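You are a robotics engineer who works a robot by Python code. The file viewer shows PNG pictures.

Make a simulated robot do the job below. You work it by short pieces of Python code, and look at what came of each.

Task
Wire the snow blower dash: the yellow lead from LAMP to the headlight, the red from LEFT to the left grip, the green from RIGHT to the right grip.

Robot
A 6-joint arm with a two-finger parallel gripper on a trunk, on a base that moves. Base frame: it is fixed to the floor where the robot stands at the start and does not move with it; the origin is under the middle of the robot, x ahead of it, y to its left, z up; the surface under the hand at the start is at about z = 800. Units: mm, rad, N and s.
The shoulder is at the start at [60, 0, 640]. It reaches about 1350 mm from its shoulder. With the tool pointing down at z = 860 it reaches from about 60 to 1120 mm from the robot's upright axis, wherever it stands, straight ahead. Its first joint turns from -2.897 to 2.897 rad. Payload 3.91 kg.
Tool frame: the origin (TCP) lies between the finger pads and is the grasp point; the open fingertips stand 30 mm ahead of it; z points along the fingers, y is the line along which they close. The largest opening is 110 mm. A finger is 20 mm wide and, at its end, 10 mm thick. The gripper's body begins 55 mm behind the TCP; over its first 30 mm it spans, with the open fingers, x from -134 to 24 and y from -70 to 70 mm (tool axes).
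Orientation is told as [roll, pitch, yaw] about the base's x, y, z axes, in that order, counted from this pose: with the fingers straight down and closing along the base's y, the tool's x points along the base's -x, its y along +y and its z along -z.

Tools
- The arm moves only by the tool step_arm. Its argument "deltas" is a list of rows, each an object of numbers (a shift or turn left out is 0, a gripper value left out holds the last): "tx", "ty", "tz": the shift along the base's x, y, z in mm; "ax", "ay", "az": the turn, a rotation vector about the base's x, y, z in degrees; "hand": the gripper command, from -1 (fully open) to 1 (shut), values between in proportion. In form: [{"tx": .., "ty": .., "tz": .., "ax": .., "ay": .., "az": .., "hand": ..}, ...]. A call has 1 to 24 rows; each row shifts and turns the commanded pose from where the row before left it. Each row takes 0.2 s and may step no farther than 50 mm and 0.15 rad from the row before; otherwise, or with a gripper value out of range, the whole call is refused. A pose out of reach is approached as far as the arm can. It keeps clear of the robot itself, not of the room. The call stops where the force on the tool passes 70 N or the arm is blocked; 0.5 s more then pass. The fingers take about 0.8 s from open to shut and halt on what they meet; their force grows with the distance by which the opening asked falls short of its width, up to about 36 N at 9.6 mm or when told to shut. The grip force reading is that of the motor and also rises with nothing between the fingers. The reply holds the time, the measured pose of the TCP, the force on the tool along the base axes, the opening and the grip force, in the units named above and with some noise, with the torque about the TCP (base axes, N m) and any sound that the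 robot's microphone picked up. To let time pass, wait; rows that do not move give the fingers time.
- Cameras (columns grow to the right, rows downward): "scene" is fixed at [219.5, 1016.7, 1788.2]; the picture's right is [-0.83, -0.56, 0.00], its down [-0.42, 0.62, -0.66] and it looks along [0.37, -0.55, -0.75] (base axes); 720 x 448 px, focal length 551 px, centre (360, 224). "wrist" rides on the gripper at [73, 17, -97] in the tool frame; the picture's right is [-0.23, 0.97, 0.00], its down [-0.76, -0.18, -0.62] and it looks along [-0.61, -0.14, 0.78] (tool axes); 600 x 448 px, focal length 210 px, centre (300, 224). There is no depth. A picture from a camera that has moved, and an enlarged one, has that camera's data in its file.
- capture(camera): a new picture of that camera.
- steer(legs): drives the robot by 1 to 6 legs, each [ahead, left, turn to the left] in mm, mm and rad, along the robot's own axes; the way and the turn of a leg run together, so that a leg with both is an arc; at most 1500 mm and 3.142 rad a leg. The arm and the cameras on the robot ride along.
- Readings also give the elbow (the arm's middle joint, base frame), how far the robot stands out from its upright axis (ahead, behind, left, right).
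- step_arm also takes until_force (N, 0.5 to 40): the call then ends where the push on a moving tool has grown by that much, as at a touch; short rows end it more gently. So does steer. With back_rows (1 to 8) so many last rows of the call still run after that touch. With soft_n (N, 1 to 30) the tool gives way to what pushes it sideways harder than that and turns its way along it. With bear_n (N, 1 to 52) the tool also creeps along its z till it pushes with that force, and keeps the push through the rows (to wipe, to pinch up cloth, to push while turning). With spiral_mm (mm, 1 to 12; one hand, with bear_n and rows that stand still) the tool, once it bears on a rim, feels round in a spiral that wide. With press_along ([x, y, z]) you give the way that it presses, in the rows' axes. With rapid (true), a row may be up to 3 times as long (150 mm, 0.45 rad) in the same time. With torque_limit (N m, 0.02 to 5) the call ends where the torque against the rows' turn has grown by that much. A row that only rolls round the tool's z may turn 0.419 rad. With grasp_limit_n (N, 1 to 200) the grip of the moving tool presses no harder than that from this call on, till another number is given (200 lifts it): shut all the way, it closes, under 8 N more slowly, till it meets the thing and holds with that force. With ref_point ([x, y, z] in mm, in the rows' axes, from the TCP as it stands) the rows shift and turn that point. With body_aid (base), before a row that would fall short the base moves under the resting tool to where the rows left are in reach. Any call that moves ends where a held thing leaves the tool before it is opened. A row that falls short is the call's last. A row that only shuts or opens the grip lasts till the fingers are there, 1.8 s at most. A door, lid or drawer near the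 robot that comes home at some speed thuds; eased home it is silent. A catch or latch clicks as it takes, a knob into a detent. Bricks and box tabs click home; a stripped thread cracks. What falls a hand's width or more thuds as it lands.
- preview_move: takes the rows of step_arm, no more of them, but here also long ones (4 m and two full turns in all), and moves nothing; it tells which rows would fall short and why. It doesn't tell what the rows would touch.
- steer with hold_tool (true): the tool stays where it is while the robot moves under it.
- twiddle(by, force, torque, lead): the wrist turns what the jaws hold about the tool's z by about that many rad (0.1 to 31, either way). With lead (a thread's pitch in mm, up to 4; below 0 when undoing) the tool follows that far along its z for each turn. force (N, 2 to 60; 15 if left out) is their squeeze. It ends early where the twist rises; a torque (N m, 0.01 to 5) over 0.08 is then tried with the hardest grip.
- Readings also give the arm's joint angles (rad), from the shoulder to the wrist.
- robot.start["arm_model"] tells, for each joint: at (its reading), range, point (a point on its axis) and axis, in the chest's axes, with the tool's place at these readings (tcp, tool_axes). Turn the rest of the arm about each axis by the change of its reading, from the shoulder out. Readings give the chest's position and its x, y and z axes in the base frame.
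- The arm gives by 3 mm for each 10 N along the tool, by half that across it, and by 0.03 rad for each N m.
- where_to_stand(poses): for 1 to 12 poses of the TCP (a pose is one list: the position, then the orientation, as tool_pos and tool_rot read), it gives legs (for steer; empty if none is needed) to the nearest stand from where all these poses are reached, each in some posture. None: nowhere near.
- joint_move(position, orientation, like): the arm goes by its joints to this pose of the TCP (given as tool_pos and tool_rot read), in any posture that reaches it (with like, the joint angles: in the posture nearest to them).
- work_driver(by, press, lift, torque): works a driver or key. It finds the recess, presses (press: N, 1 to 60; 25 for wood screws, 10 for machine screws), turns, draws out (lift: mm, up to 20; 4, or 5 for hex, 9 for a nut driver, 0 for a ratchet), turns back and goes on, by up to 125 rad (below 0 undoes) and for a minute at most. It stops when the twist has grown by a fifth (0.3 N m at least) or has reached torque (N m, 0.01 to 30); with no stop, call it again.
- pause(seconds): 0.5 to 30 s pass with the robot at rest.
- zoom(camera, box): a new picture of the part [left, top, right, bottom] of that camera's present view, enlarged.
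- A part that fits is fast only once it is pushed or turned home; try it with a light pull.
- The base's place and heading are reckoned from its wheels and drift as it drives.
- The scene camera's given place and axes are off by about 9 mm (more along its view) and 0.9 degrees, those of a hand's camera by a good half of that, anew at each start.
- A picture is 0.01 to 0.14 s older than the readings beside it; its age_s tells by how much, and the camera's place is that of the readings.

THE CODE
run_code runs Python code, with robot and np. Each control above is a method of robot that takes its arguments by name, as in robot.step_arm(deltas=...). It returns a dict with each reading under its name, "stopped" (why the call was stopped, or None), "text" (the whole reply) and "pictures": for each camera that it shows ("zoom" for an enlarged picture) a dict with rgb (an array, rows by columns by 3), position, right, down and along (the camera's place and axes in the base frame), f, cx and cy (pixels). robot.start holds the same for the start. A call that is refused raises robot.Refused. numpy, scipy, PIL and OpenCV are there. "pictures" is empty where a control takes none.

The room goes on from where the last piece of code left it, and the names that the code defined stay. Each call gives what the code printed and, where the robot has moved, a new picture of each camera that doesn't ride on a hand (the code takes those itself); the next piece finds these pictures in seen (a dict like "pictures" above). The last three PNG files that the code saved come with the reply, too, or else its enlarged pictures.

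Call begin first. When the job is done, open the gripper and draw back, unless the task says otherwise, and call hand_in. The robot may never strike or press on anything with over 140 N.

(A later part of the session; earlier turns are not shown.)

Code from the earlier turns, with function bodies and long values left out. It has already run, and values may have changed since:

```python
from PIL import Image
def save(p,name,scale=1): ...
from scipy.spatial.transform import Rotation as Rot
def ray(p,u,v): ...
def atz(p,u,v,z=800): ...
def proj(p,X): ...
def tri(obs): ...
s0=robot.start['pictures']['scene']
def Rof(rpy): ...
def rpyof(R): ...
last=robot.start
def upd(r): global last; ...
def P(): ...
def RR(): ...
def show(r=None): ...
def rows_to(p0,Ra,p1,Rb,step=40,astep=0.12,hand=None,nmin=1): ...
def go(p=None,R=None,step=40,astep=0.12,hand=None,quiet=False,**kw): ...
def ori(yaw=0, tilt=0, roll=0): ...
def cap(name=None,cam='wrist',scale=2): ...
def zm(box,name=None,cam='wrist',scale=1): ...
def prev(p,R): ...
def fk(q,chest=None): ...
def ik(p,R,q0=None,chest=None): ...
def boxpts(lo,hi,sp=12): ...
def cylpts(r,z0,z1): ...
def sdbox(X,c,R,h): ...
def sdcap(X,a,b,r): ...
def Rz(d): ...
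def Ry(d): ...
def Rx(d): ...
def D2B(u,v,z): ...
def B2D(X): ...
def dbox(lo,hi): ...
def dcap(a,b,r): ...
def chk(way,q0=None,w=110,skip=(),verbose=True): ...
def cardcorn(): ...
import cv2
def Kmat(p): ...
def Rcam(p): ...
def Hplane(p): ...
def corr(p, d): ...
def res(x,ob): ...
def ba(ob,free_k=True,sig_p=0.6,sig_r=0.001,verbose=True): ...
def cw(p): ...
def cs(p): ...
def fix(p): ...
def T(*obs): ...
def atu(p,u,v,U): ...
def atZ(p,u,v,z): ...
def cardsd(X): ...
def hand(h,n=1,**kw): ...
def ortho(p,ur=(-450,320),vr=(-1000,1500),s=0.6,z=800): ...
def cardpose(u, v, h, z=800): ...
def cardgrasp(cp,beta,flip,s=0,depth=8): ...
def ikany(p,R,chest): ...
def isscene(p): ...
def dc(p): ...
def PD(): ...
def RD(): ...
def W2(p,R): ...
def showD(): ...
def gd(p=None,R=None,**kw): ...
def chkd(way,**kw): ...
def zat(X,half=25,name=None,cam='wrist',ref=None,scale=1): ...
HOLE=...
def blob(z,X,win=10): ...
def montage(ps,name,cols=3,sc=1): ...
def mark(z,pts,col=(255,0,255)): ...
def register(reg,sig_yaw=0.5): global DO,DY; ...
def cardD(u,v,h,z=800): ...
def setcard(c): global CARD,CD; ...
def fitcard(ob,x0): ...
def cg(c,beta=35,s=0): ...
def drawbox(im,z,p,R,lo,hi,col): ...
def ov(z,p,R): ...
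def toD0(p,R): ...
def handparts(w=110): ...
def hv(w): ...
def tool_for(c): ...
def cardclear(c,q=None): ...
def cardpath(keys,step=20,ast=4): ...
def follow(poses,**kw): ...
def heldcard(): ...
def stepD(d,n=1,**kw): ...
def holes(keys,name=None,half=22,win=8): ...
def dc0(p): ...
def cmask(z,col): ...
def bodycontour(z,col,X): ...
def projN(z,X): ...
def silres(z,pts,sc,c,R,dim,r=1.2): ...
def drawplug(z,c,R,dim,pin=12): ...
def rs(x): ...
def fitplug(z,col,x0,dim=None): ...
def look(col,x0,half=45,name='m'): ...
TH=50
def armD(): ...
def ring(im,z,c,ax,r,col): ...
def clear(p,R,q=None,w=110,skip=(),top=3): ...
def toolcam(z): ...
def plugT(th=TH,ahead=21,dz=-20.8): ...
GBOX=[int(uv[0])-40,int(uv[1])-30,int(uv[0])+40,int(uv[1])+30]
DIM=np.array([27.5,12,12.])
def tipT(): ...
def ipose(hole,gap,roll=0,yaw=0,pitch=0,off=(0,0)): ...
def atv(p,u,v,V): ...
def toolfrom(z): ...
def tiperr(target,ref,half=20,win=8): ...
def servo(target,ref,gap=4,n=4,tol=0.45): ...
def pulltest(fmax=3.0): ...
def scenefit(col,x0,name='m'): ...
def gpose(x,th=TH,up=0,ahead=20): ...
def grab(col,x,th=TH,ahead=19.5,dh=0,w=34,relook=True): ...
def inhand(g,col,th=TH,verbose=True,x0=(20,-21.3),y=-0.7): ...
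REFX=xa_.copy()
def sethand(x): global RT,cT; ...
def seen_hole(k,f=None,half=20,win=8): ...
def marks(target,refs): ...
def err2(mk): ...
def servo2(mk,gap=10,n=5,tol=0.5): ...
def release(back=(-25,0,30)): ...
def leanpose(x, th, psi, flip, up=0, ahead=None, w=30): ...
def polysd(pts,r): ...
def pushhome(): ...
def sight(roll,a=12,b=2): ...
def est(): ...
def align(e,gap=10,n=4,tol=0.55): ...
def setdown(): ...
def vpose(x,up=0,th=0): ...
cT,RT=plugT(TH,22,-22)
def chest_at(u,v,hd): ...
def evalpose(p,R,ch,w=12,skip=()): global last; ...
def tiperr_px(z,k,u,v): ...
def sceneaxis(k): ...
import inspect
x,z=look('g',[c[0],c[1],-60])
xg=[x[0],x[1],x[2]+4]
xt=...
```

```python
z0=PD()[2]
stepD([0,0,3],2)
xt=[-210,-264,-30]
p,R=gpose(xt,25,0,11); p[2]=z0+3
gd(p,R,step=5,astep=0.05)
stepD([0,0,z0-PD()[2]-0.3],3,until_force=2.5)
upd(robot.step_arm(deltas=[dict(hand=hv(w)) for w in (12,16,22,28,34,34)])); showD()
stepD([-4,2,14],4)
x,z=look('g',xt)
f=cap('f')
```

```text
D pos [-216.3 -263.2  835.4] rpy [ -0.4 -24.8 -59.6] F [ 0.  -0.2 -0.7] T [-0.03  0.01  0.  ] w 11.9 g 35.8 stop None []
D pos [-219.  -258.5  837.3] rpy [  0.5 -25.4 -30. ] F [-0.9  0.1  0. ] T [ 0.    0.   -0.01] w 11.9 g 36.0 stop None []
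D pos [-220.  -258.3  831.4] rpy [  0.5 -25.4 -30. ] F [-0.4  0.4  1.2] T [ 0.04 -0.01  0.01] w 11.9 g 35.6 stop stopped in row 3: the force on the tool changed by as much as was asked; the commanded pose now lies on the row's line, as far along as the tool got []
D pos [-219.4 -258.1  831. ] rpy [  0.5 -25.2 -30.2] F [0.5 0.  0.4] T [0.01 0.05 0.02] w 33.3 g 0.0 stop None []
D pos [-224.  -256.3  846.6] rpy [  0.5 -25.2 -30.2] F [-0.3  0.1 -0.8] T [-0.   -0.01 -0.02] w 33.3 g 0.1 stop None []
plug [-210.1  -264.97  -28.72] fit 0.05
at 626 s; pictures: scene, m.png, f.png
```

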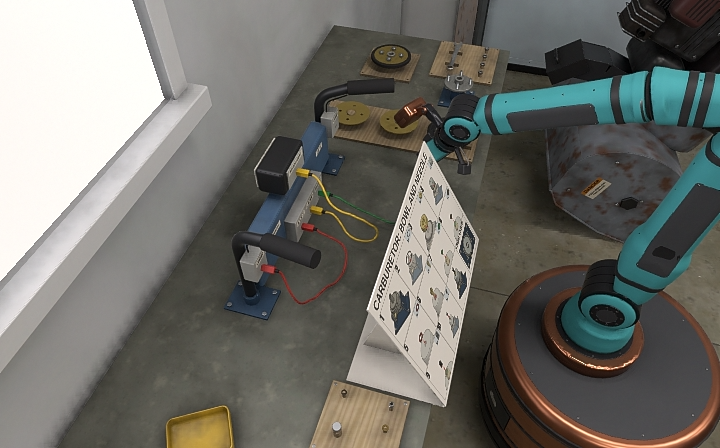

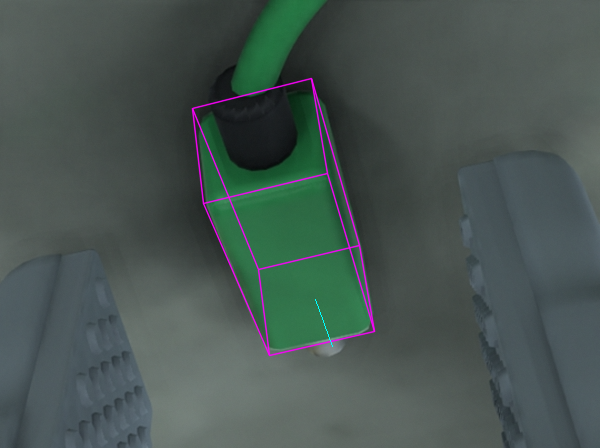

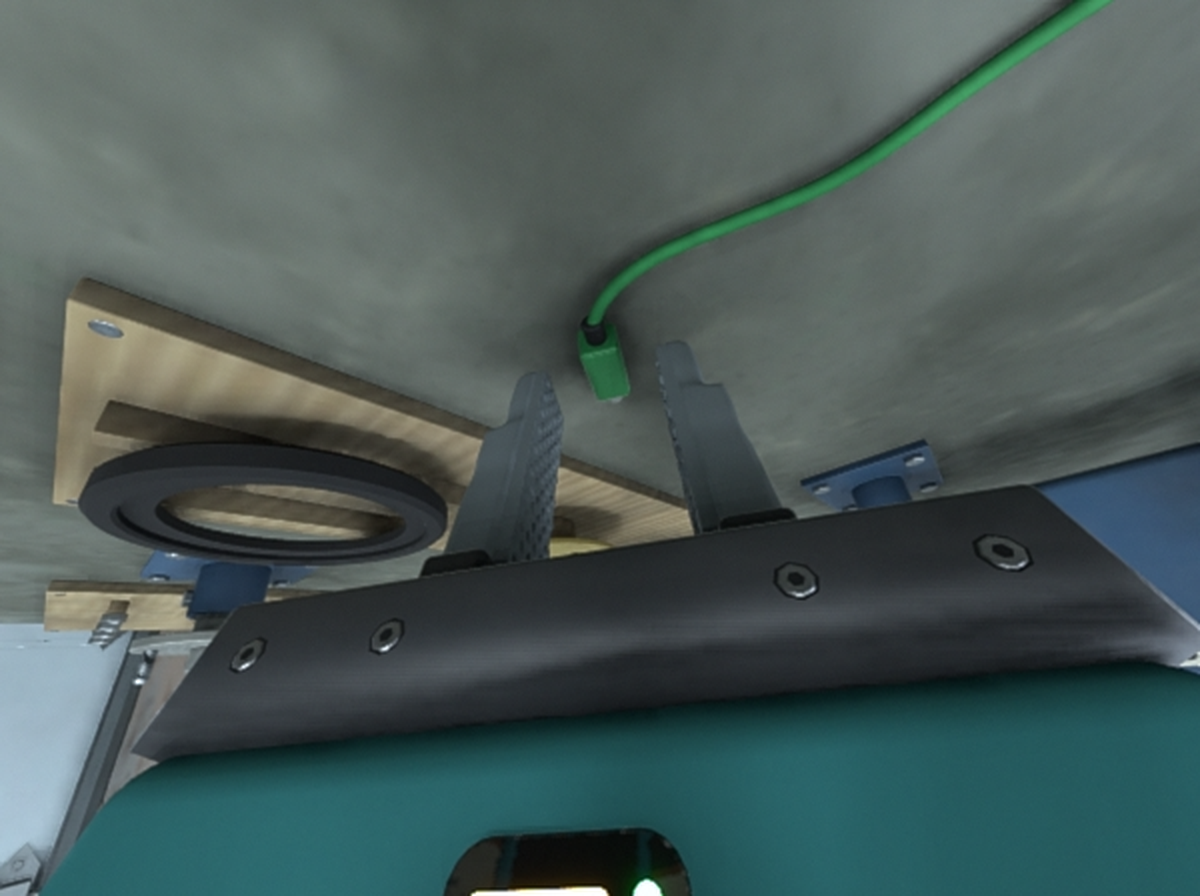

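```python
xg=[x[0],x[1],x[2]-5]
r=chkd([gpose(xg,TH,20,21),gpose(xg,TH,0,21),gpose(xg,TH,15,21)],w=34,skip=('bench',))
q=r[0]
print('onward')
wayGR=[(np.array([-205,-255,885.]),ori(-20,50)), ipose('GR',170,30,off=(-15,-35)), ipose('GR',150,60,off=(-10,-20)), ipose('GR',120,80,off=(0,-5)), ipose('GR',40,80), ipose('GR',-10,80)]
for p,R in wayGR: print(p.round())
r=chkd(wayGR,w=12,q0=q,skip=())
```

```text
[646.  51. 847.] q [-0.22 -0.26  0.    2.38 -1.08  0.43  1.37] margin 0.18 err 0.1 clear [(39, 'copper', 'barr'), (48, 'fing', 'pull'), (59, 'fing', 'pull2')]
   [646.  51. 827.] q [-0.22 -0.24  0.    2.41 -1.17  0.41  1.47] margin 0.16 err 0 clear [(45, 'fing', 'pull'), (50, 'wrist', 'card'), (58, 'fing', 'pull2')]
   [646.  51. 842.] q [-0.22 -0.26  0.    2.39 -1.1   0.43  1.4 ] margin 0.17 err 0 clear [(46, 'fing', 'pull'), (51, 'wrist', 'card'), (58, 'fing', 'pull2')]
onward
[-205. -255.  885.]
[-203. -254.  915.]
[-183. -258.  922.]
[-153. -251.  930.]
[ -73. -251.  935.]
[ -23. -251.  935.]
   [668.  56. 885.] q [-0.13 -0.27  0.    2.32 -0.52  0.27  0.62] margin 0.2 err 0 clear [(29, 'fing', 'bench'), (46, 'cam', 'bench'), (60, 'copper', 'barr')]
   [670.  58. 915.] q [ 0.15 -0.23  0.    2.25  1.17  0.75 -0.98] margin 0.26 err 0.1 clear [(28, 'copper', 'barr'), (67, 'body', 'pull2'), (71, 'fing', 'bench')]
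   [690.  60. 922.] q [ 0.23 -0.12  0.    2.24  1.48  1.06 -0.87] margin 0.32 err 0 clear [(38, 'copper', 'barr'), (58, 'body', 'pull2'), (85, 'fing', 'bench')]
   [717.  76. 930.] q [ 0.22 -0.04  0.    2.23  1.69  1.21 -0.76] margin 0.33 err 0 clear [(36, 'body', 'pull2'), (42, 'wrist', 'pull2'), (54, 'flange', 'pull2')]
   [793.  99. 935.] q [ 0.15  0.07  0.    2.1   1.72  1.15 -0.74] margin 0.37 err 0 clear [(31, 'body', 'barr'), (41, 'body', 'pull2'), (47, 'wrist', 'pull2')]
   [841. 114. 935.] q [ 0.11  0.14  0.    2.01  1.74  1.12 -0.73] margin 0.49 err 0 clear [(6, 'fing', 'gr'), (27, 'body', 'barr'), (30, 'fing', 'dash')]
at 626 s; pictures: none, as the robot has not moved
```

```python
gd(*gpose(xg,38,22,17),step=10,astep=0.06)
xx=grab('g',x,ahead=21,dh=-5,w=34)
if xx is not None:
    stepD([0,0,15],3); g1b=zm(GBOX); xb_,im=inhand(g1b,'g'); Image.fromarray(im).save('m.png'); print(REFX)
f=cap('f')
```

```text
D pos [-223.  -255.   850.8] rpy [ -0.3 -38.1 -33.5] F [-0.1  0.6 -0.4] T [-0.01 -0.01  0.02] w 33.3 g 0.0 stop None []
D pos [-228.5 -252.8  846.5] rpy [  0.1 -49.8 -34. ] F [-0.1  0.6 -0.2] T [-0.03  0.03 -0.01] w 33.3 g 0.0 stop None []
plug [-214.79 -261.58  -30.19] fit 0.04
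D pos [-230.1 -251.2  835. ] rpy [  0.2 -50.3 -34. ] F [ 0.3 -0.6  0.4] T [ 0.    0.01 -0.02] w 33.3 g 0.1 stop None []
D pos [-228.5 -253.2  834.8] rpy [  0.2 -50.3 -34. ] F [ 1.  -0.3 -0.2] T [0.   0.   0.02] w 33.3 g 0.0 stop None []
D pos [-228.6 -251.9  827.1] rpy [  0.1 -50.4 -33.9] F [ 0.9 -1.   1. ] T [-0.07 -0.03  0.  ] w 33.3 g 0.5 stop stopped in row 9: the force on the tool changed by as much as was asked; the commanded pose now lies on the row's line, as far along as the tool got []
D pos [-229.7 -252.3  827.3] rpy [  0.2 -50.5 -34.1] F [ 0.   0.1 -1. ] T [ 0.02 -0.01 -0.01] w 33.3 g 0.0 stop None []
D pos [-228.5 -251.3  827.7] rpy [ -0.1 -50.1 -33.9] F [0.1 0.2 0.3] T [0.02 0.02 0.03] w 11.9 g 35.5 stop None []
D pos [-228.7 -251.   842.7] rpy [  0.  -50.1 -33.9] F [ 0.2  0.2 -0.2] T [-0.    0.03  0.  ] w 11.9 g 35.6 stop None []
in hand [ 21.01 -21.1 ] 0.19 99
[ 20.49 -21.31]
at 637 s; pictures: scene, g.png, m.png, f.png
```

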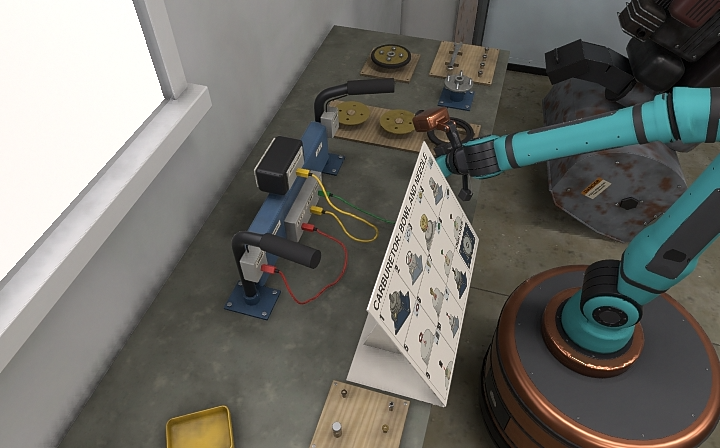

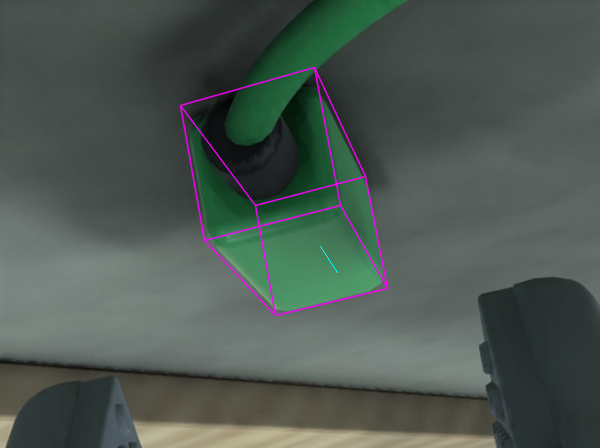

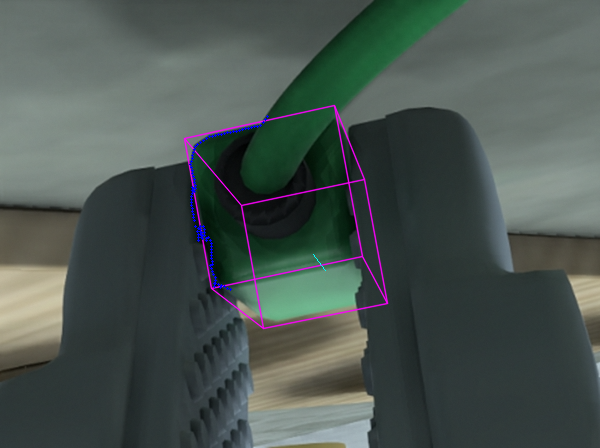

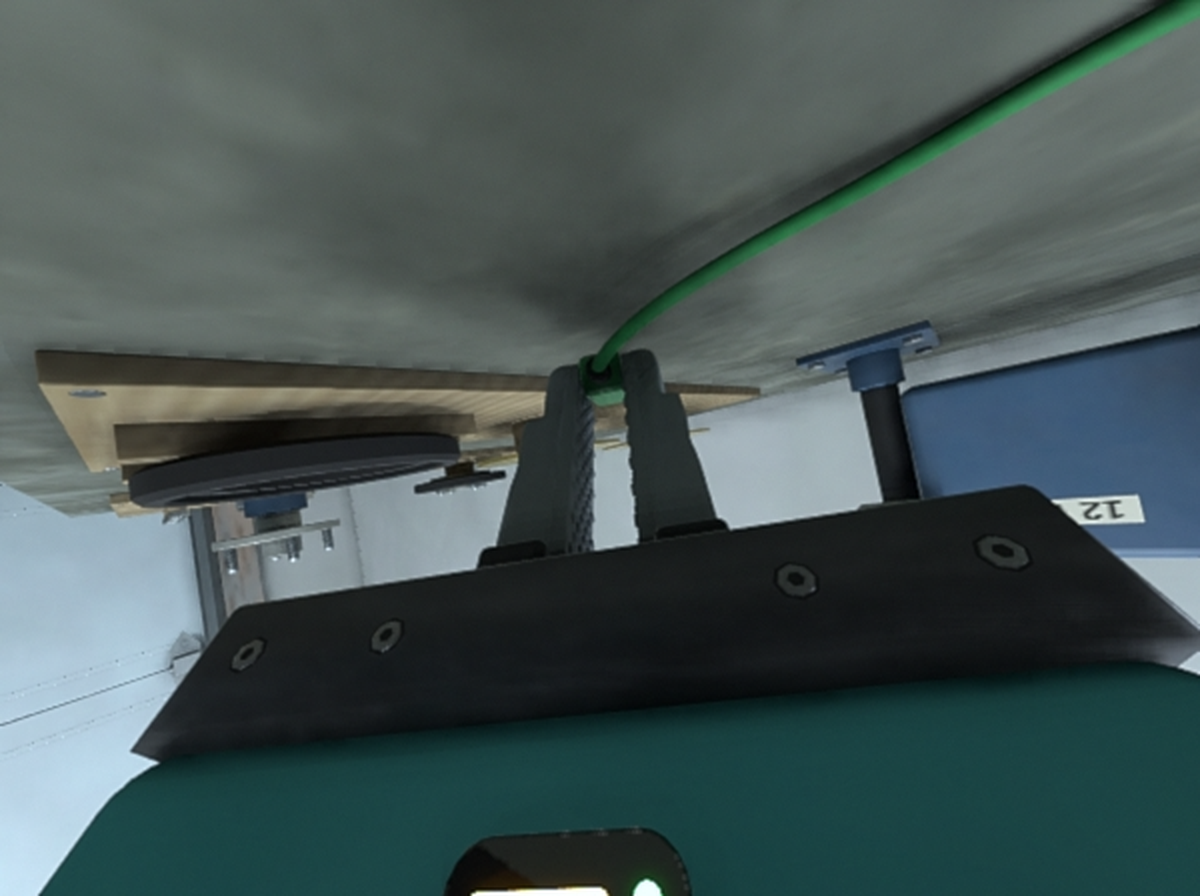

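```python
sethand(xb_)
def qtrace(way,q0=None):
    q=np.array(last['joint angles']) if q0 is None else q0; p0,Ra=(P(),RR()) if q0 is None else fk(q)[:2]
    for p,R in [W2(p,R) for p,R in way]:
        rv=Rot.from_matrix(R@Ra.T).as_rotvec(); n=max(2,int(max(np.linalg.norm(p-p0)/15,np.linalg.norm(rv)/0.07))+1); dq=0;m6=9
        for k in range(1,n+1):
            q2,e,m=ik(p0+(p-p0)*k/n,Rot.from_rotvec(rv*k/n).as_matrix()@Ra,q); dq=max(dq,np.abs(q2-q).max()); q=q2; m6=min(m6,abs(q[5]))
        print('   max dq',round(dq,2),'min q6',round(m6,2)); p0,Ra=p,R
wayGR=[(np.array([-222,-240,880.]),ori(-15,35)), (np.array([-215,-240,895.]),Rx(25)@ori(0,40)), (np.array([-190,-250,915.]),Rx(55)@ori(0,48)), ipose('GR',120,80,off=(0,-5))]
r=chkd(wayGR,w=12); qtrace(wayGR)
```

```text
[647.  66. 880.] q [-0.12 -0.26  0.    2.25 -0.09  0.55  0.13] margin 0.2 err 0.1 clear [(22, 'fing', 'bench'), (46, 'cam', 'bench'), (61, 'wrist', 'card')]
   [654.  68. 895.] q [ 0.11 -0.22  0.    2.23  0.91  0.78 -0.81] margin 0.32 err 0 clear [(25, 'copper', 'barr'), (62, 'body', 'pull2'), (62, 'fing', 'bench')]
   [681.  66. 915.] q [ 0.22 -0.14  0.    2.25  1.4   1.03 -0.89] margin 0.32 err 0 clear [(22, 'copper', 'barr'), (60, 'body', 'pull2'), (65, 'fing', 'bench')]
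   [717.  76. 930.] q [ 0.22 -0.04  0.    2.23  1.69  1.21 -0.76] margin 0.32 err 0 clear [(36, 'body', 'pull2'), (42, 'wrist', 'pull2'), (54, 'flange', 'pull2')]
   max dq 0.21 min q6 0.41
   max dq 0.15 min q6 0.55
   max dq 0.07 min q6 0.81
   max dq 0.04 min q6 1.06
at 637 s; pictures: none, as the robot has not moved
```

```python
wayGR=[(np.array([-228,-238,880.]),ori(-15,35)), (np.array([-228,-238,892.]),Rx(25)@ori(0,40)), (np.array([-205,-245,910.]),Rx(55)@ori(0,48)), ipose('GR',130,80,off=(0,-5))]
r=chkd(wayGR,w=12)
if r[3]>20 and r[1]>0.1:
    for p,R in wayGR[:3]:
        rr=gd(p,R,step=10,astep=0.05)
        if rr['stopped'] or np.linalg.norm(last['contact_force'])>4: break
f=cap('f')
```

```text
[641.  66. 880.] q [-0.12 -0.27  0.    2.25 -0.09  0.55  0.14] margin 0.2 err 0.1 clear [(22, 'fing', 'bench'), (46, 'cam', 'bench'), (61, 'wrist', 'card')]
   [641.  66. 892.] q [ 0.12 -0.24  0.    2.26  0.91  0.79 -0.82] margin 0.31 err 0 clear [(38, 'copper', 'barr'), (57, 'fing', 'bench'), (66, 'body', 'pull2')]
   [665.  66. 910.] q [ 0.23 -0.16  0.    2.28  1.41  1.03 -0.9 ] margin 0.29 err 0 clear [(35, 'copper', 'barr'), (59, 'body', 'pull2'), (62, 'fing', 'bench')]
   [707.  74. 930.] q [ 0.23 -0.05  0.    2.25  1.68  1.22 -0.76] margin 0.3 err 0 clear [(36, 'body', 'pull2'), (42, 'wrist', 'pull2'), (54, 'flange', 'pull2')]
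D pos [-229.7 -239.5  878.1] rpy [  0.1 -35.1 -15.1] F [-0.1 -0.4 -0.1] T [ 0.02 -0.02  0.02] w 11.9 g 36.1 stop None []
D pos [-228.  -237.4  892.9] rpy [ 31.2 -35.4 -19.5] F [ 0.3  0.1 -0.4] T [-0.02 -0.   -0.02] w 11.9 g 35.4 stop None []
D pos [-204.3 -244.8  910.7] rpy [ 65.  -25.3 -42.2] F [ 0.6 -0.2 -0.8] T [-0.01 -0.02 -0.01] w 11.9 g 35.4 stop None []
at 644 s; pictures: scene, f.png
```

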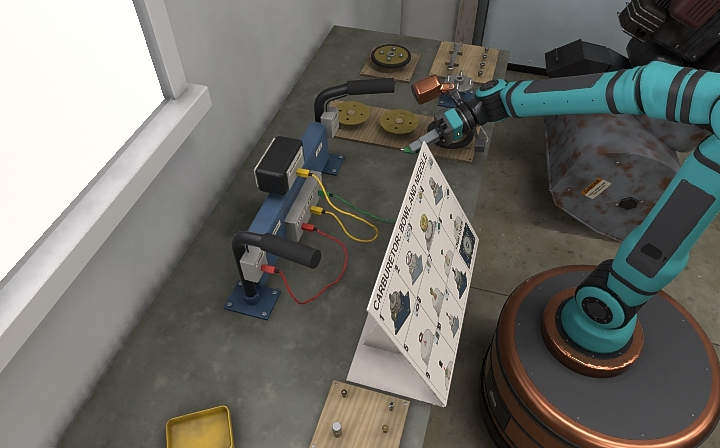

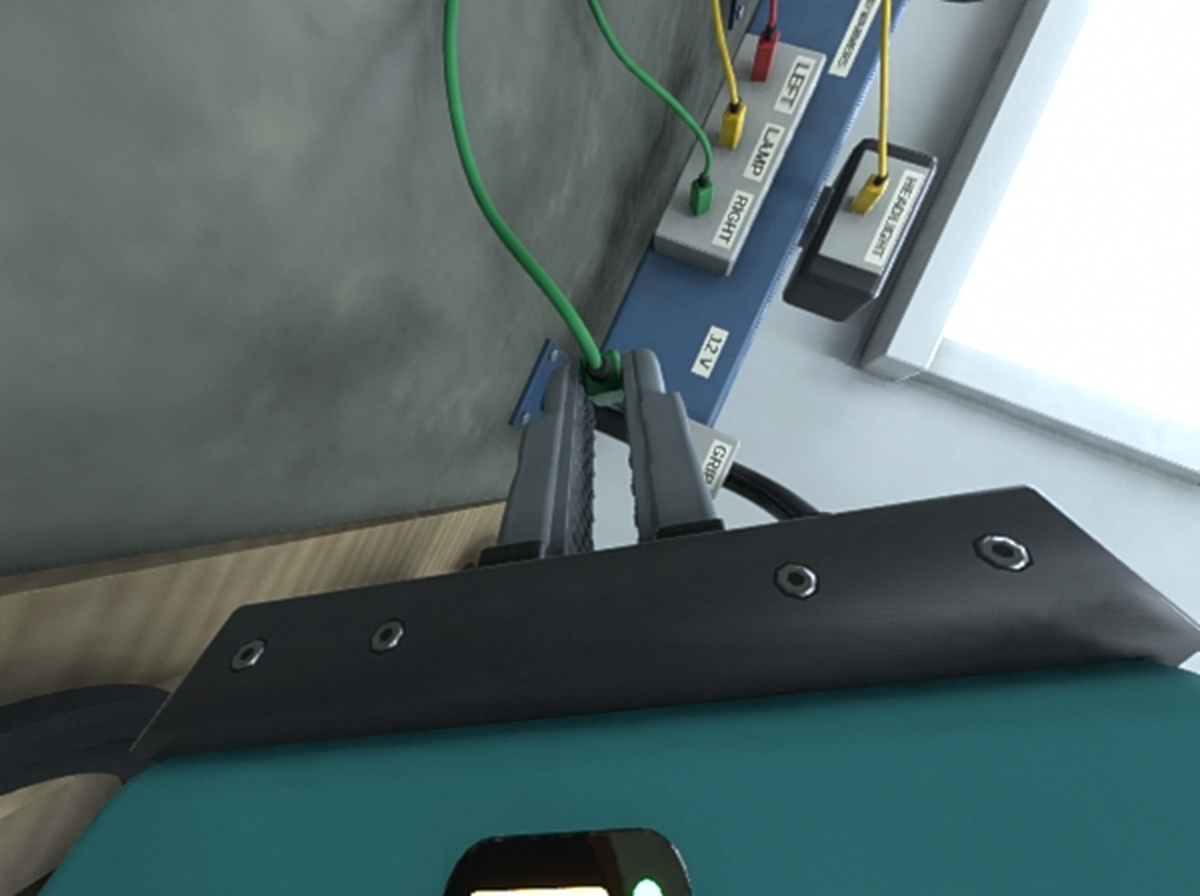

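```python
so=sight(80,12,4); print(so)
w2=[ipose('GR',130,80,off=(0,-5)),ipose('GR',70,80,off=so),ipose('GR',20,80,off=so)]
r=chkd(w2,w=12)
gd(*w2[0],step=10,astep=0.05)
gd(*w2[1],step=8,astep=0.05,until_force=5)
f=cap('f'); z=zat(HOLE['GR'],40,'m')
s=zm([280,40,480,165],'s',cam='scene')
```

```text
(np.float64(12.512285746814218), np.float64(1.855452880045667))
   [707.  74. 930.] q [ 0.23 -0.05  0.    2.25  1.68  1.22 -0.76] margin 0.3 err 0 clear [(36, 'body', 'pull2'), (42, 'wrist', 'pull2'), (54, 'flange', 'pull2')]
   [761. 103. 936.] q [ 0.15  0.02  0.    2.16  1.72  1.16 -0.75] margin 0.35 err 0 clear [(32, 'body', 'barr'), (45, 'body', 'pull2'), (49, 'wrist', 'pull2')]
   [809. 118. 936.] q [ 0.11  0.09  0.    2.07  1.74  1.12 -0.74] margin 0.44 err 0 clear [(25, 'body', 'barr'), (36, 'fing', 'gr'), (45, 'body', 'pull2')]
D pos [-162.7 -250.   930.6] rpy [ 83.6  -7.7 -49.5] F [-0.8 -0.6  0.9] T [-0.   -0.01 -0.02] w 11.9 g 35.8 stop None []
D pos [-102.3 -236.7  936. ] rpy [ 83.5  -7.7 -49.9] F [-0.3 -0.7 -0.3] T [-0.04  0.02  0.01] w 11.9 g 35.7 stop None []
at 649 s; pictures: scene, f.png, m.png, s.png
```

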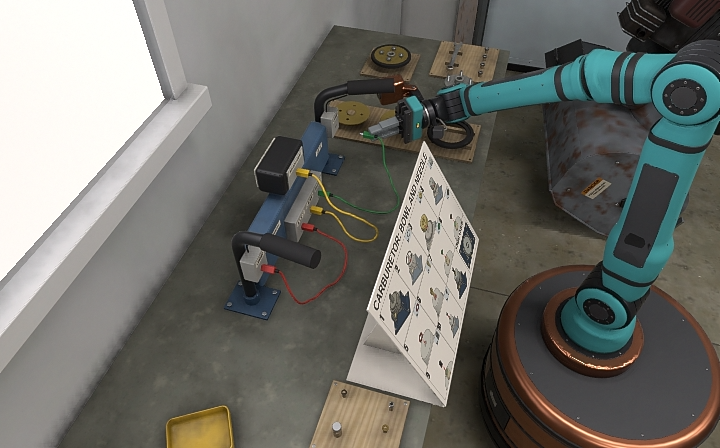

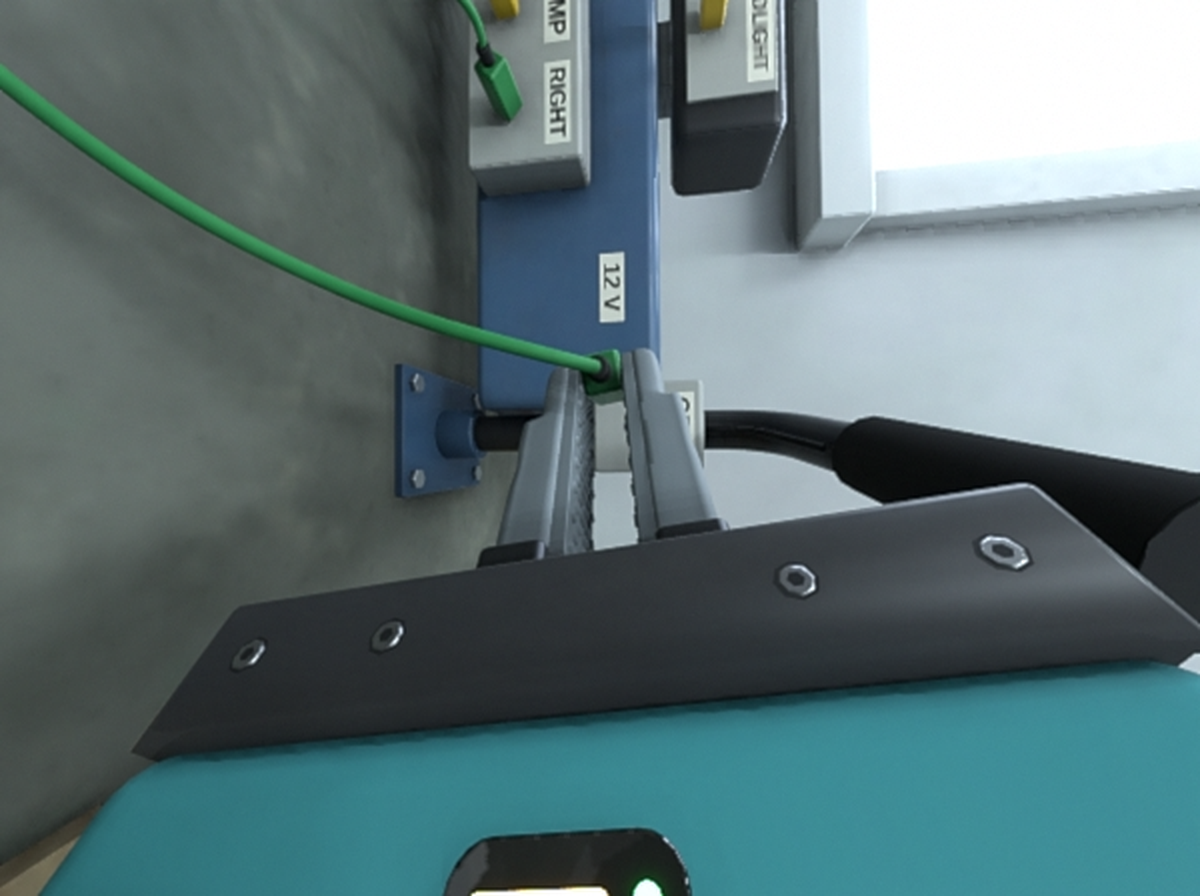

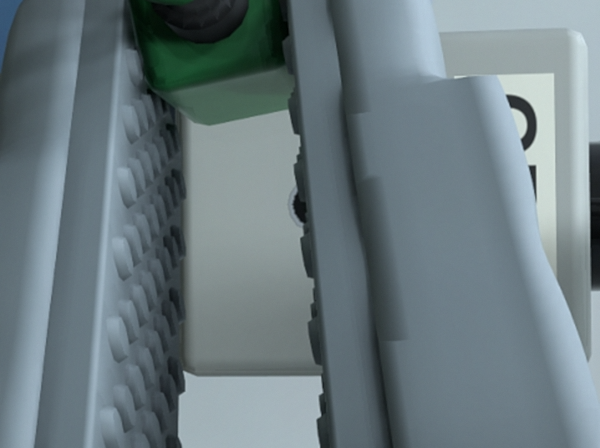

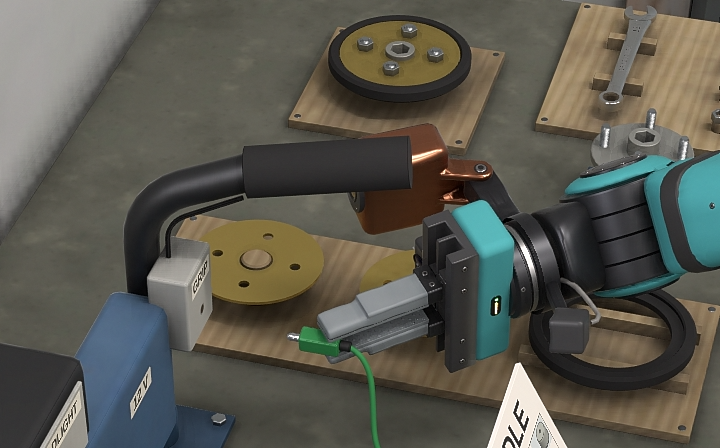

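```python
gd(*ipose('GR',20,80,off=(12.5,2.5)),step=6,astep=0.05,until_force=5)
e,z=tiperr('GR','GR'); Image.fromarray(np.asarray(z['rgb'])).save('z.png')
s=zm([300,70,440,157],'s',cam='scene')
```

```text
D pos [ -53.4 -237.4  937.2] rpy [ 83.4  -7.7 -49.4] F [-0.4 -0.5  0. ] T [ 0.02 -0.01  0.02] w 11.9 g 35.5 stop None []
Traceback (most recent call last):
  File "code129", line 2, in <module>
    e,z=tiperr('GR','GR'); Image.fromarray(np.asarray(z['rgb'])).save('z.png')
        ~~~~~~^^^^^^^^^^^
  File "code51", line 6, in tiperr
    p,R=toolfrom(z); tip=p+R@tipT(); o,d=ray(z,b[0],b[1]); H=o+d*(HOLE[ref][0]-o[0])/d[0]
                                               ~^^^
TypeError: 'NoneType' object is not subscriptable
at 652 s; pictures: scene, 839_zoom.png
```

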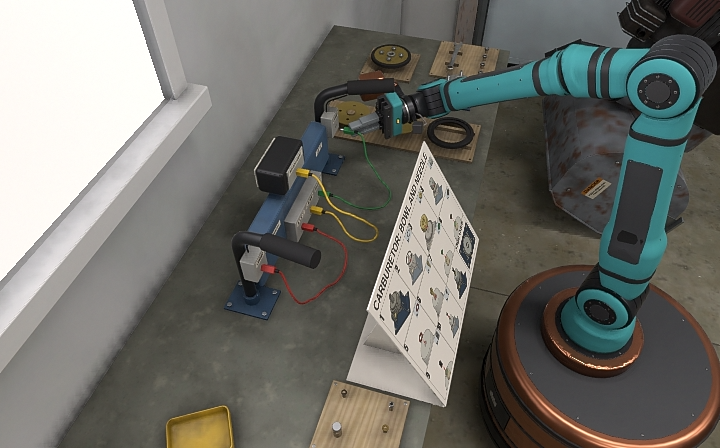

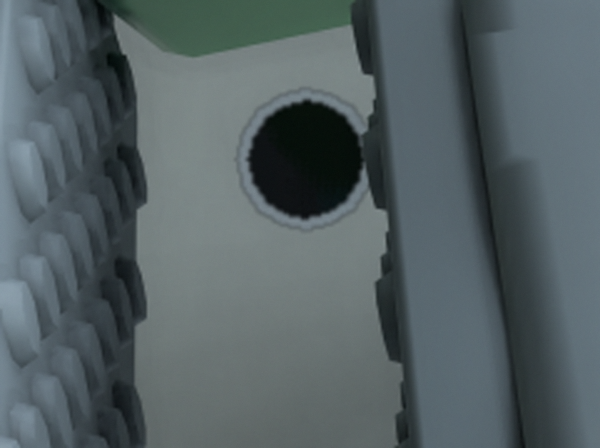

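```python
z=zat(HOLE['GR'],20,'z')
g=cv2.cvtColor(np.asarray(z['rgb']),cv2.COLOR_RGB2GRAY)
m=(cv2.GaussianBlur(g,(0,0),1.5)<50).astype(np.uint8)
m=cv2.morphologyEx(m,cv2.MORPH_OPEN,cv2.getStructuringElement(cv2.MORPH_ELLIPSE,(41,41)))
n,lab,st,cen=cv2.connectedComponentsWithStats(m)
print(st,cen)
i=1+np.argmin(np.linalg.norm(cen[1:]-[306,160],axis=1))
e=tiperr_px(z,'GR',cen[i][0]+.5,cen[i][1]+.5)
print('dia',st[i][2]/z['f']*((np.array(HOLE['GR'])-z['position'])@z['along']))
zl=zat(HOLE['GR'],60,'m')
```

```text
[[     0      0    600    448 259042]
 [   251    102    112    115   9758]] [[299.26 225.93]
 [305.91 158.99]]
tip-hole [-19.57   8.73   1.23] seen [0.   3.66 0.37] axis [ 0.17 -0.01]
dia 6.3888398248754275
at 652 s; pictures: z.png, m.png
```

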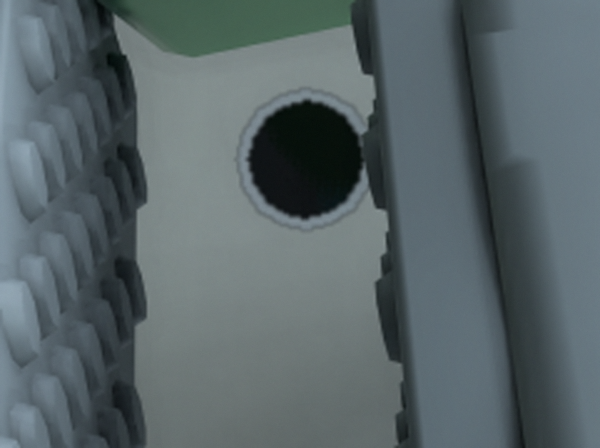

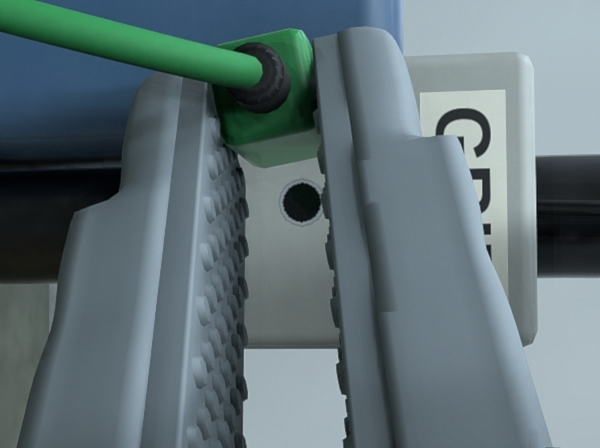

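```python
H=align(e,13,n=3); print('tip-hole',(est()-H).round(2))
sceneaxis('GR')
```

```text
tip-hole [-19.57   8.73   1.23]
D pos [ -47.5 -246.5  934. ] rpy [ 83.6  -7.6 -49.4] F [ 0.5  0.6 -0.5] T [-0.03  0.02  0.02] w 11.9 g 35.5 stop None []
  tip-hole [-14.1   -1.24  -0.48]
D pos [ -45.9 -244.9  935.6] rpy [ 83.5  -7.6 -49.6] F [-0.2 -1.   0.4] T [-0.    0.02 -0.02] w 11.9 g 35.8 stop None []
  tip-hole [-12.59   1.06   0.63]
D pos [ -45.6 -244.6  935.2] rpy [ 83.5  -7.6 -49.6] F [-0.2 -0.1  0.1] T [ 0.01  0.02 -0.02] w 11.9 g 35.4 stop None []
tip-hole [-12.59   1.06   0.64]
(np.float64(327.45054945054943), np.float64(218.8379120879121), np.float64(3.333922106181097))
at 656 s; pictures: scene, m.png
```

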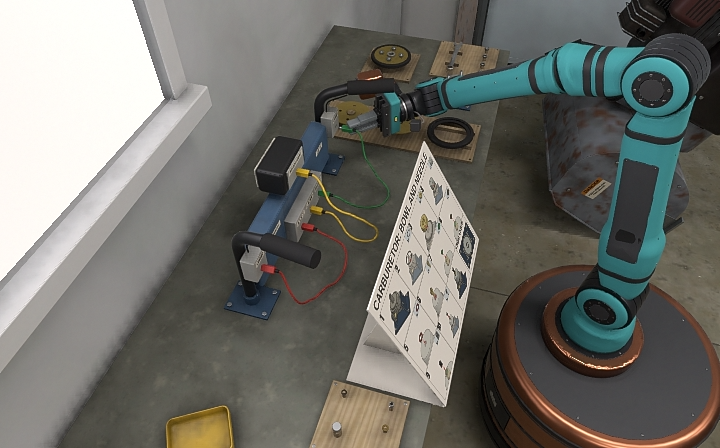

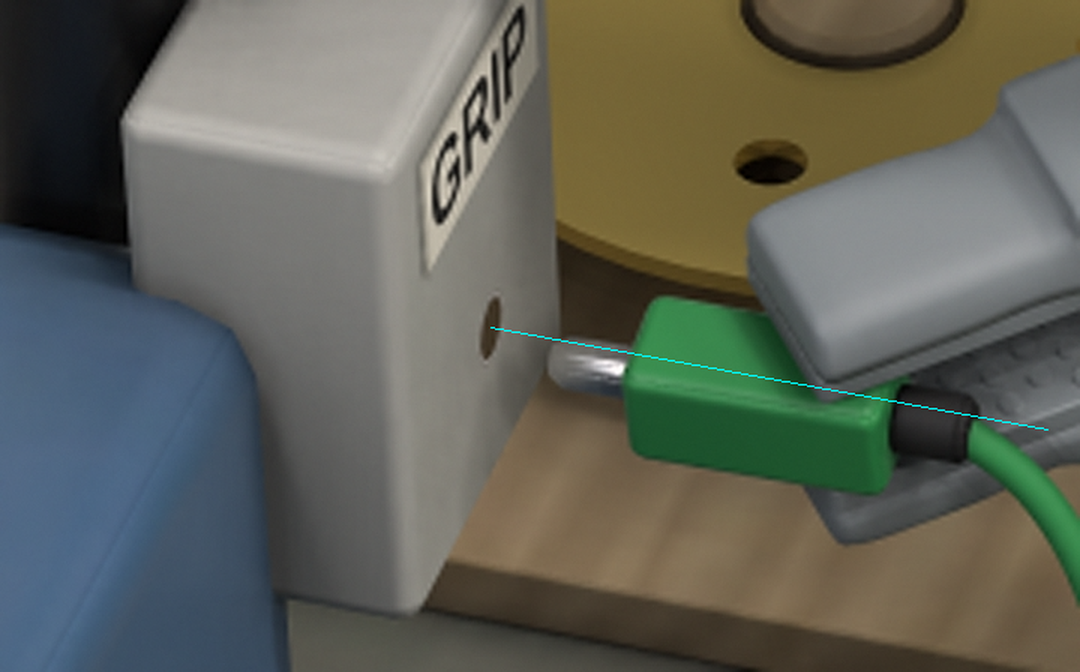

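```python
g2=zm(GBOX); xb2,im2=inhand(g2,'g')
_,im1=inhand(g1b,'g')
Image.fromarray(np.hstack([im1,im2])).save('m.png')
sB=zat(np.array(HOLE['GR'])-[20,0,0],20,cam='scene',ref=dc(s0))
h=np.array(HOLE['GR'],float); J=np.array([proj(sB,h+d)-proj(sB,h) for d in np.eye(3)]).T; print(J, sB['rgb'].shape)
b=blob(sB,HOLE['GR'],6); print(b)
im=np.array(sB['rgb']).copy()
off=np.array(b[:2])-proj(sB,h)
d=est()-H; Rp=RD()@RT
c=h+d-Rp[:,0]*(10+13.75)+[4.5,0,0]
sB2=dict(sB); sB2['cx']=sB['cx']+off[0]; sB2['cy']=sB['cy']+off[1]
Image.fromarray(drawplug(sB2,c,Rp,DIM,10)).resize((1440,896),Image.LANCZOS).save('z.png')
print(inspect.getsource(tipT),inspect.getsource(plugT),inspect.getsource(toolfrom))
```

```text
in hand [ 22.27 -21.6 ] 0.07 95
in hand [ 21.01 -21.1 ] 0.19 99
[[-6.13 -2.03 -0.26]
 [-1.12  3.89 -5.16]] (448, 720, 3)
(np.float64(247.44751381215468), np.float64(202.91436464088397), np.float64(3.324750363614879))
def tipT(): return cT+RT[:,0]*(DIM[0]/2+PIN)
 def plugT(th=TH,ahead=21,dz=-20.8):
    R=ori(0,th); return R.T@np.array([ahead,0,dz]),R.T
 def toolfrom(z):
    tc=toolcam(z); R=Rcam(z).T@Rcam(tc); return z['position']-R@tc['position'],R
at 656 s; pictures: m.png, z.png
```

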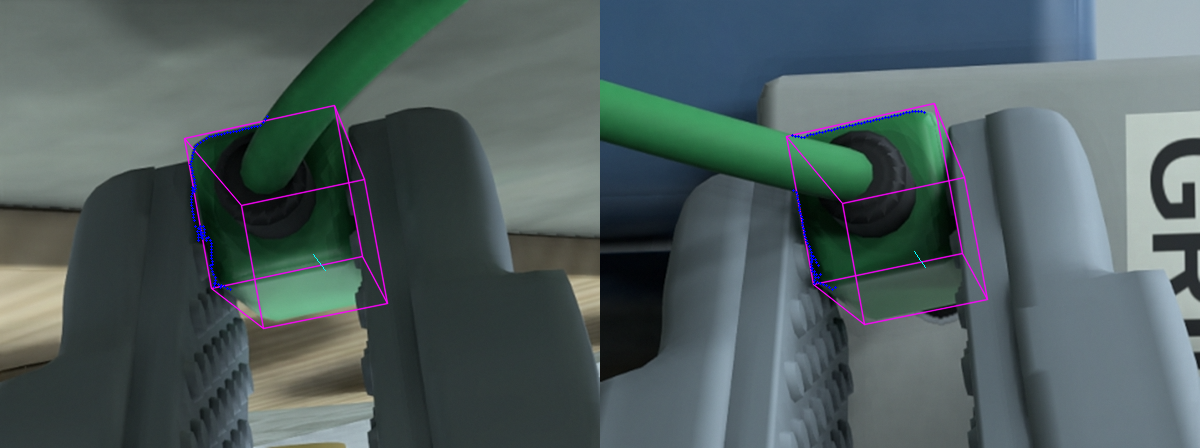

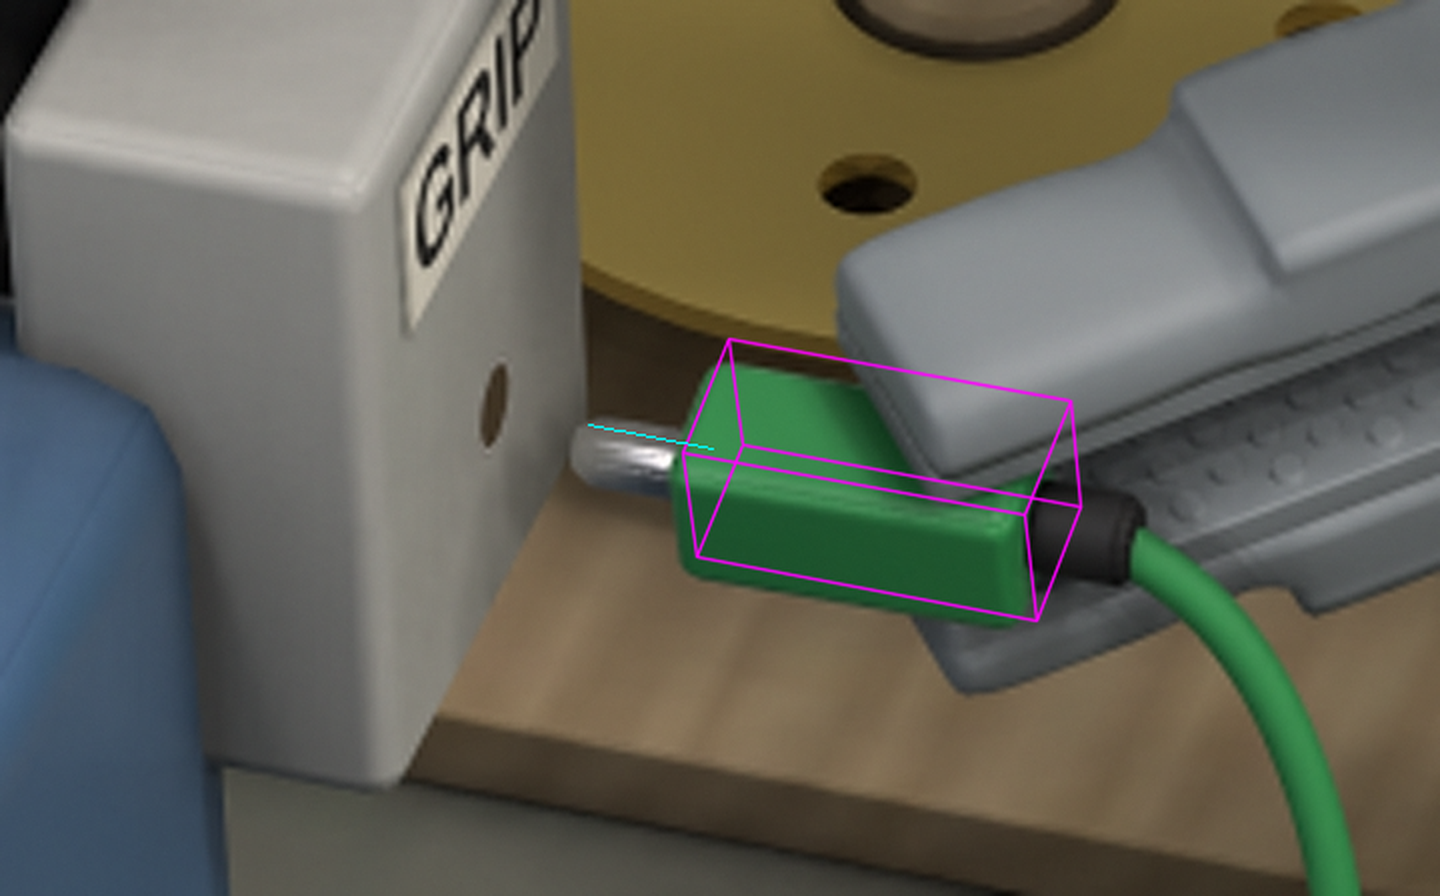

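```python
e0=est(); 
stepD([0,-2.0,0.9],2); upd(robot.pause(seconds=0.6)); print('moved',(est()-e0).round(2))
sceneaxis('GR'); g2=zm(GBOX); xb2,im2=inhand(g2,'g'); Image.fromarray(im2).save('z.png')
```

```text
D pos [ -45.4 -248.6  937.8] rpy [ 83.5  -7.6 -49.6] F [0.1 1.  0.4] T [ 0.02 -0.03  0.04] w 11.9 g 35.9 stop None []
moved [ 0.1  -3.41  1.07]
(np.float64(327.4482288828338), np.float64(218.78065395095368), np.float64(3.347632604494047))
in hand [ 22.45 -21.64] 0.08 99
at 657 s; pictures: scene, m.png, z.png
```

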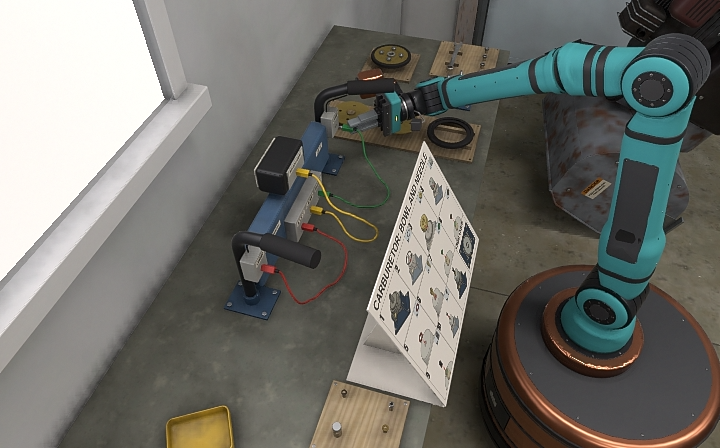

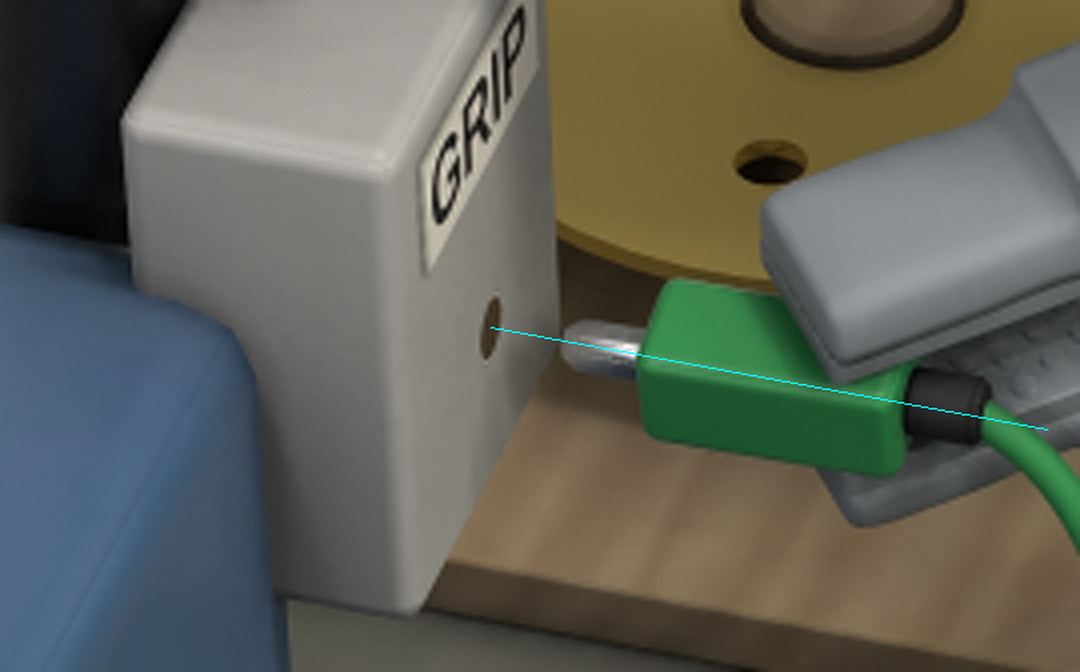

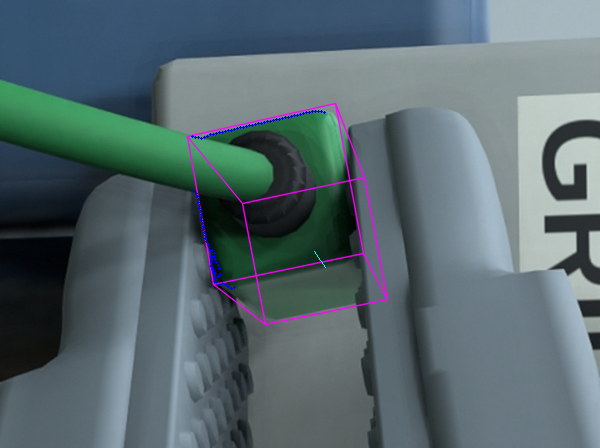

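```python
u0=PD()[0]
r=stepD([16,0,0],16,until_force=5); print('went',PD()[0]-u0)
sceneaxis('GR')
```

```text
D pos [ -34.9 -248.4  936.9] rpy [ 83.8  -7.6 -48.8] F [-0.3  2.8  1.4] T [-0.   -0.1   0.13] w 11.9 g 35.8 stop stopped in row 13: the force on the tool changed by as much as was asked; the commanded pose now lies on the row's line, as far along as the tool got []
went 10.498590400255182
None
at 660 s; pictures: scene, m.png
```

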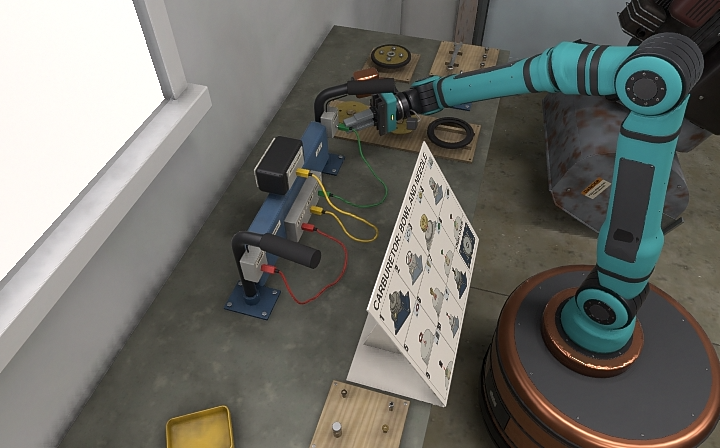

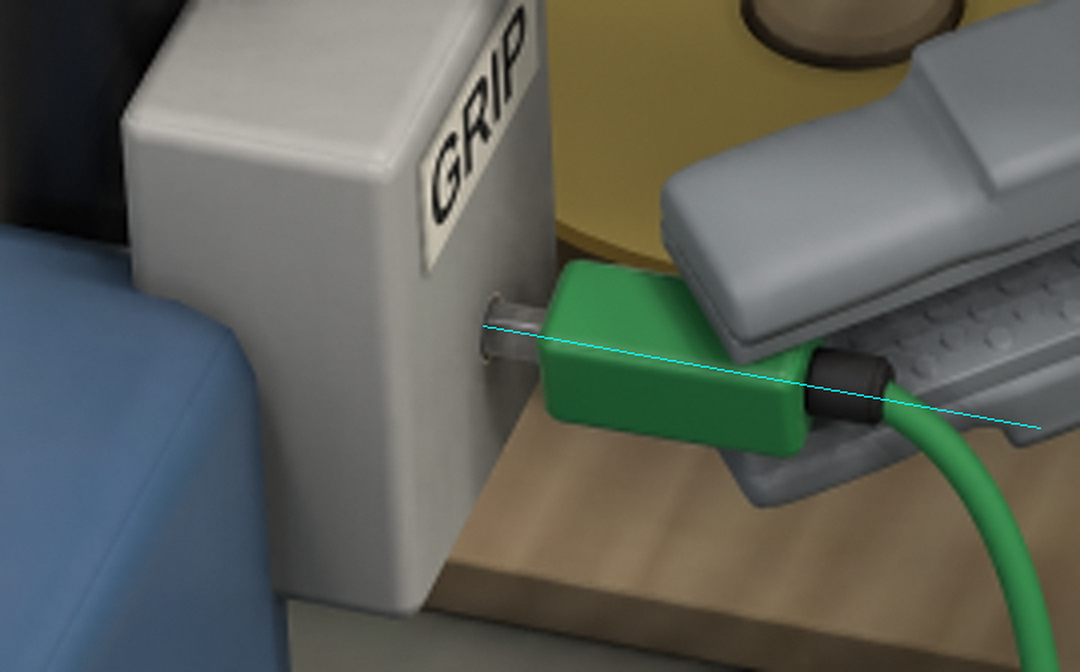

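```python
stepD([0,1.0,0.1],1); upd(robot.pause(seconds=0.5)); showD()
u0=PD()[0]
r=stepD([14,0,0],14,until_force=20); print('went',PD()[0]-u0); print([l for l in r['text'].split('\n') if 'heard' in l])
sceneaxis('GR')
```

```text
D pos [ -34.9 -248.2  937.2] rpy [ 83.4  -7.3 -49.2] F [-2.1  1.7  1.8] T [ 0.03 -0.05  0.12] w 11.9 g 35.5 stop None []
D pos [ -34.9 -248.2  937.2] rpy [ 83.4  -7.3 -49. ] F [-2.7  2.3  2.5] T [ 0.03 -0.09  0.2 ] w 11.9 g 35.5 stop None []
D pos [ -28.  -248.1  936.6] rpy [ 83.7  -7.3 -48.7] F [-5.7  1.   2.2] T [ 0.12 -0.12  0.09] w 11.9 g 35.5 stop stopped in row 14: the force on the tool changed by as much as was asked; the commanded pose now lies on the row's line, as far along as the tool got ['heard: snap']
went 6.9255650738245365
['heard: snap']
None
at 665 s; pictures: scene, m.png
```

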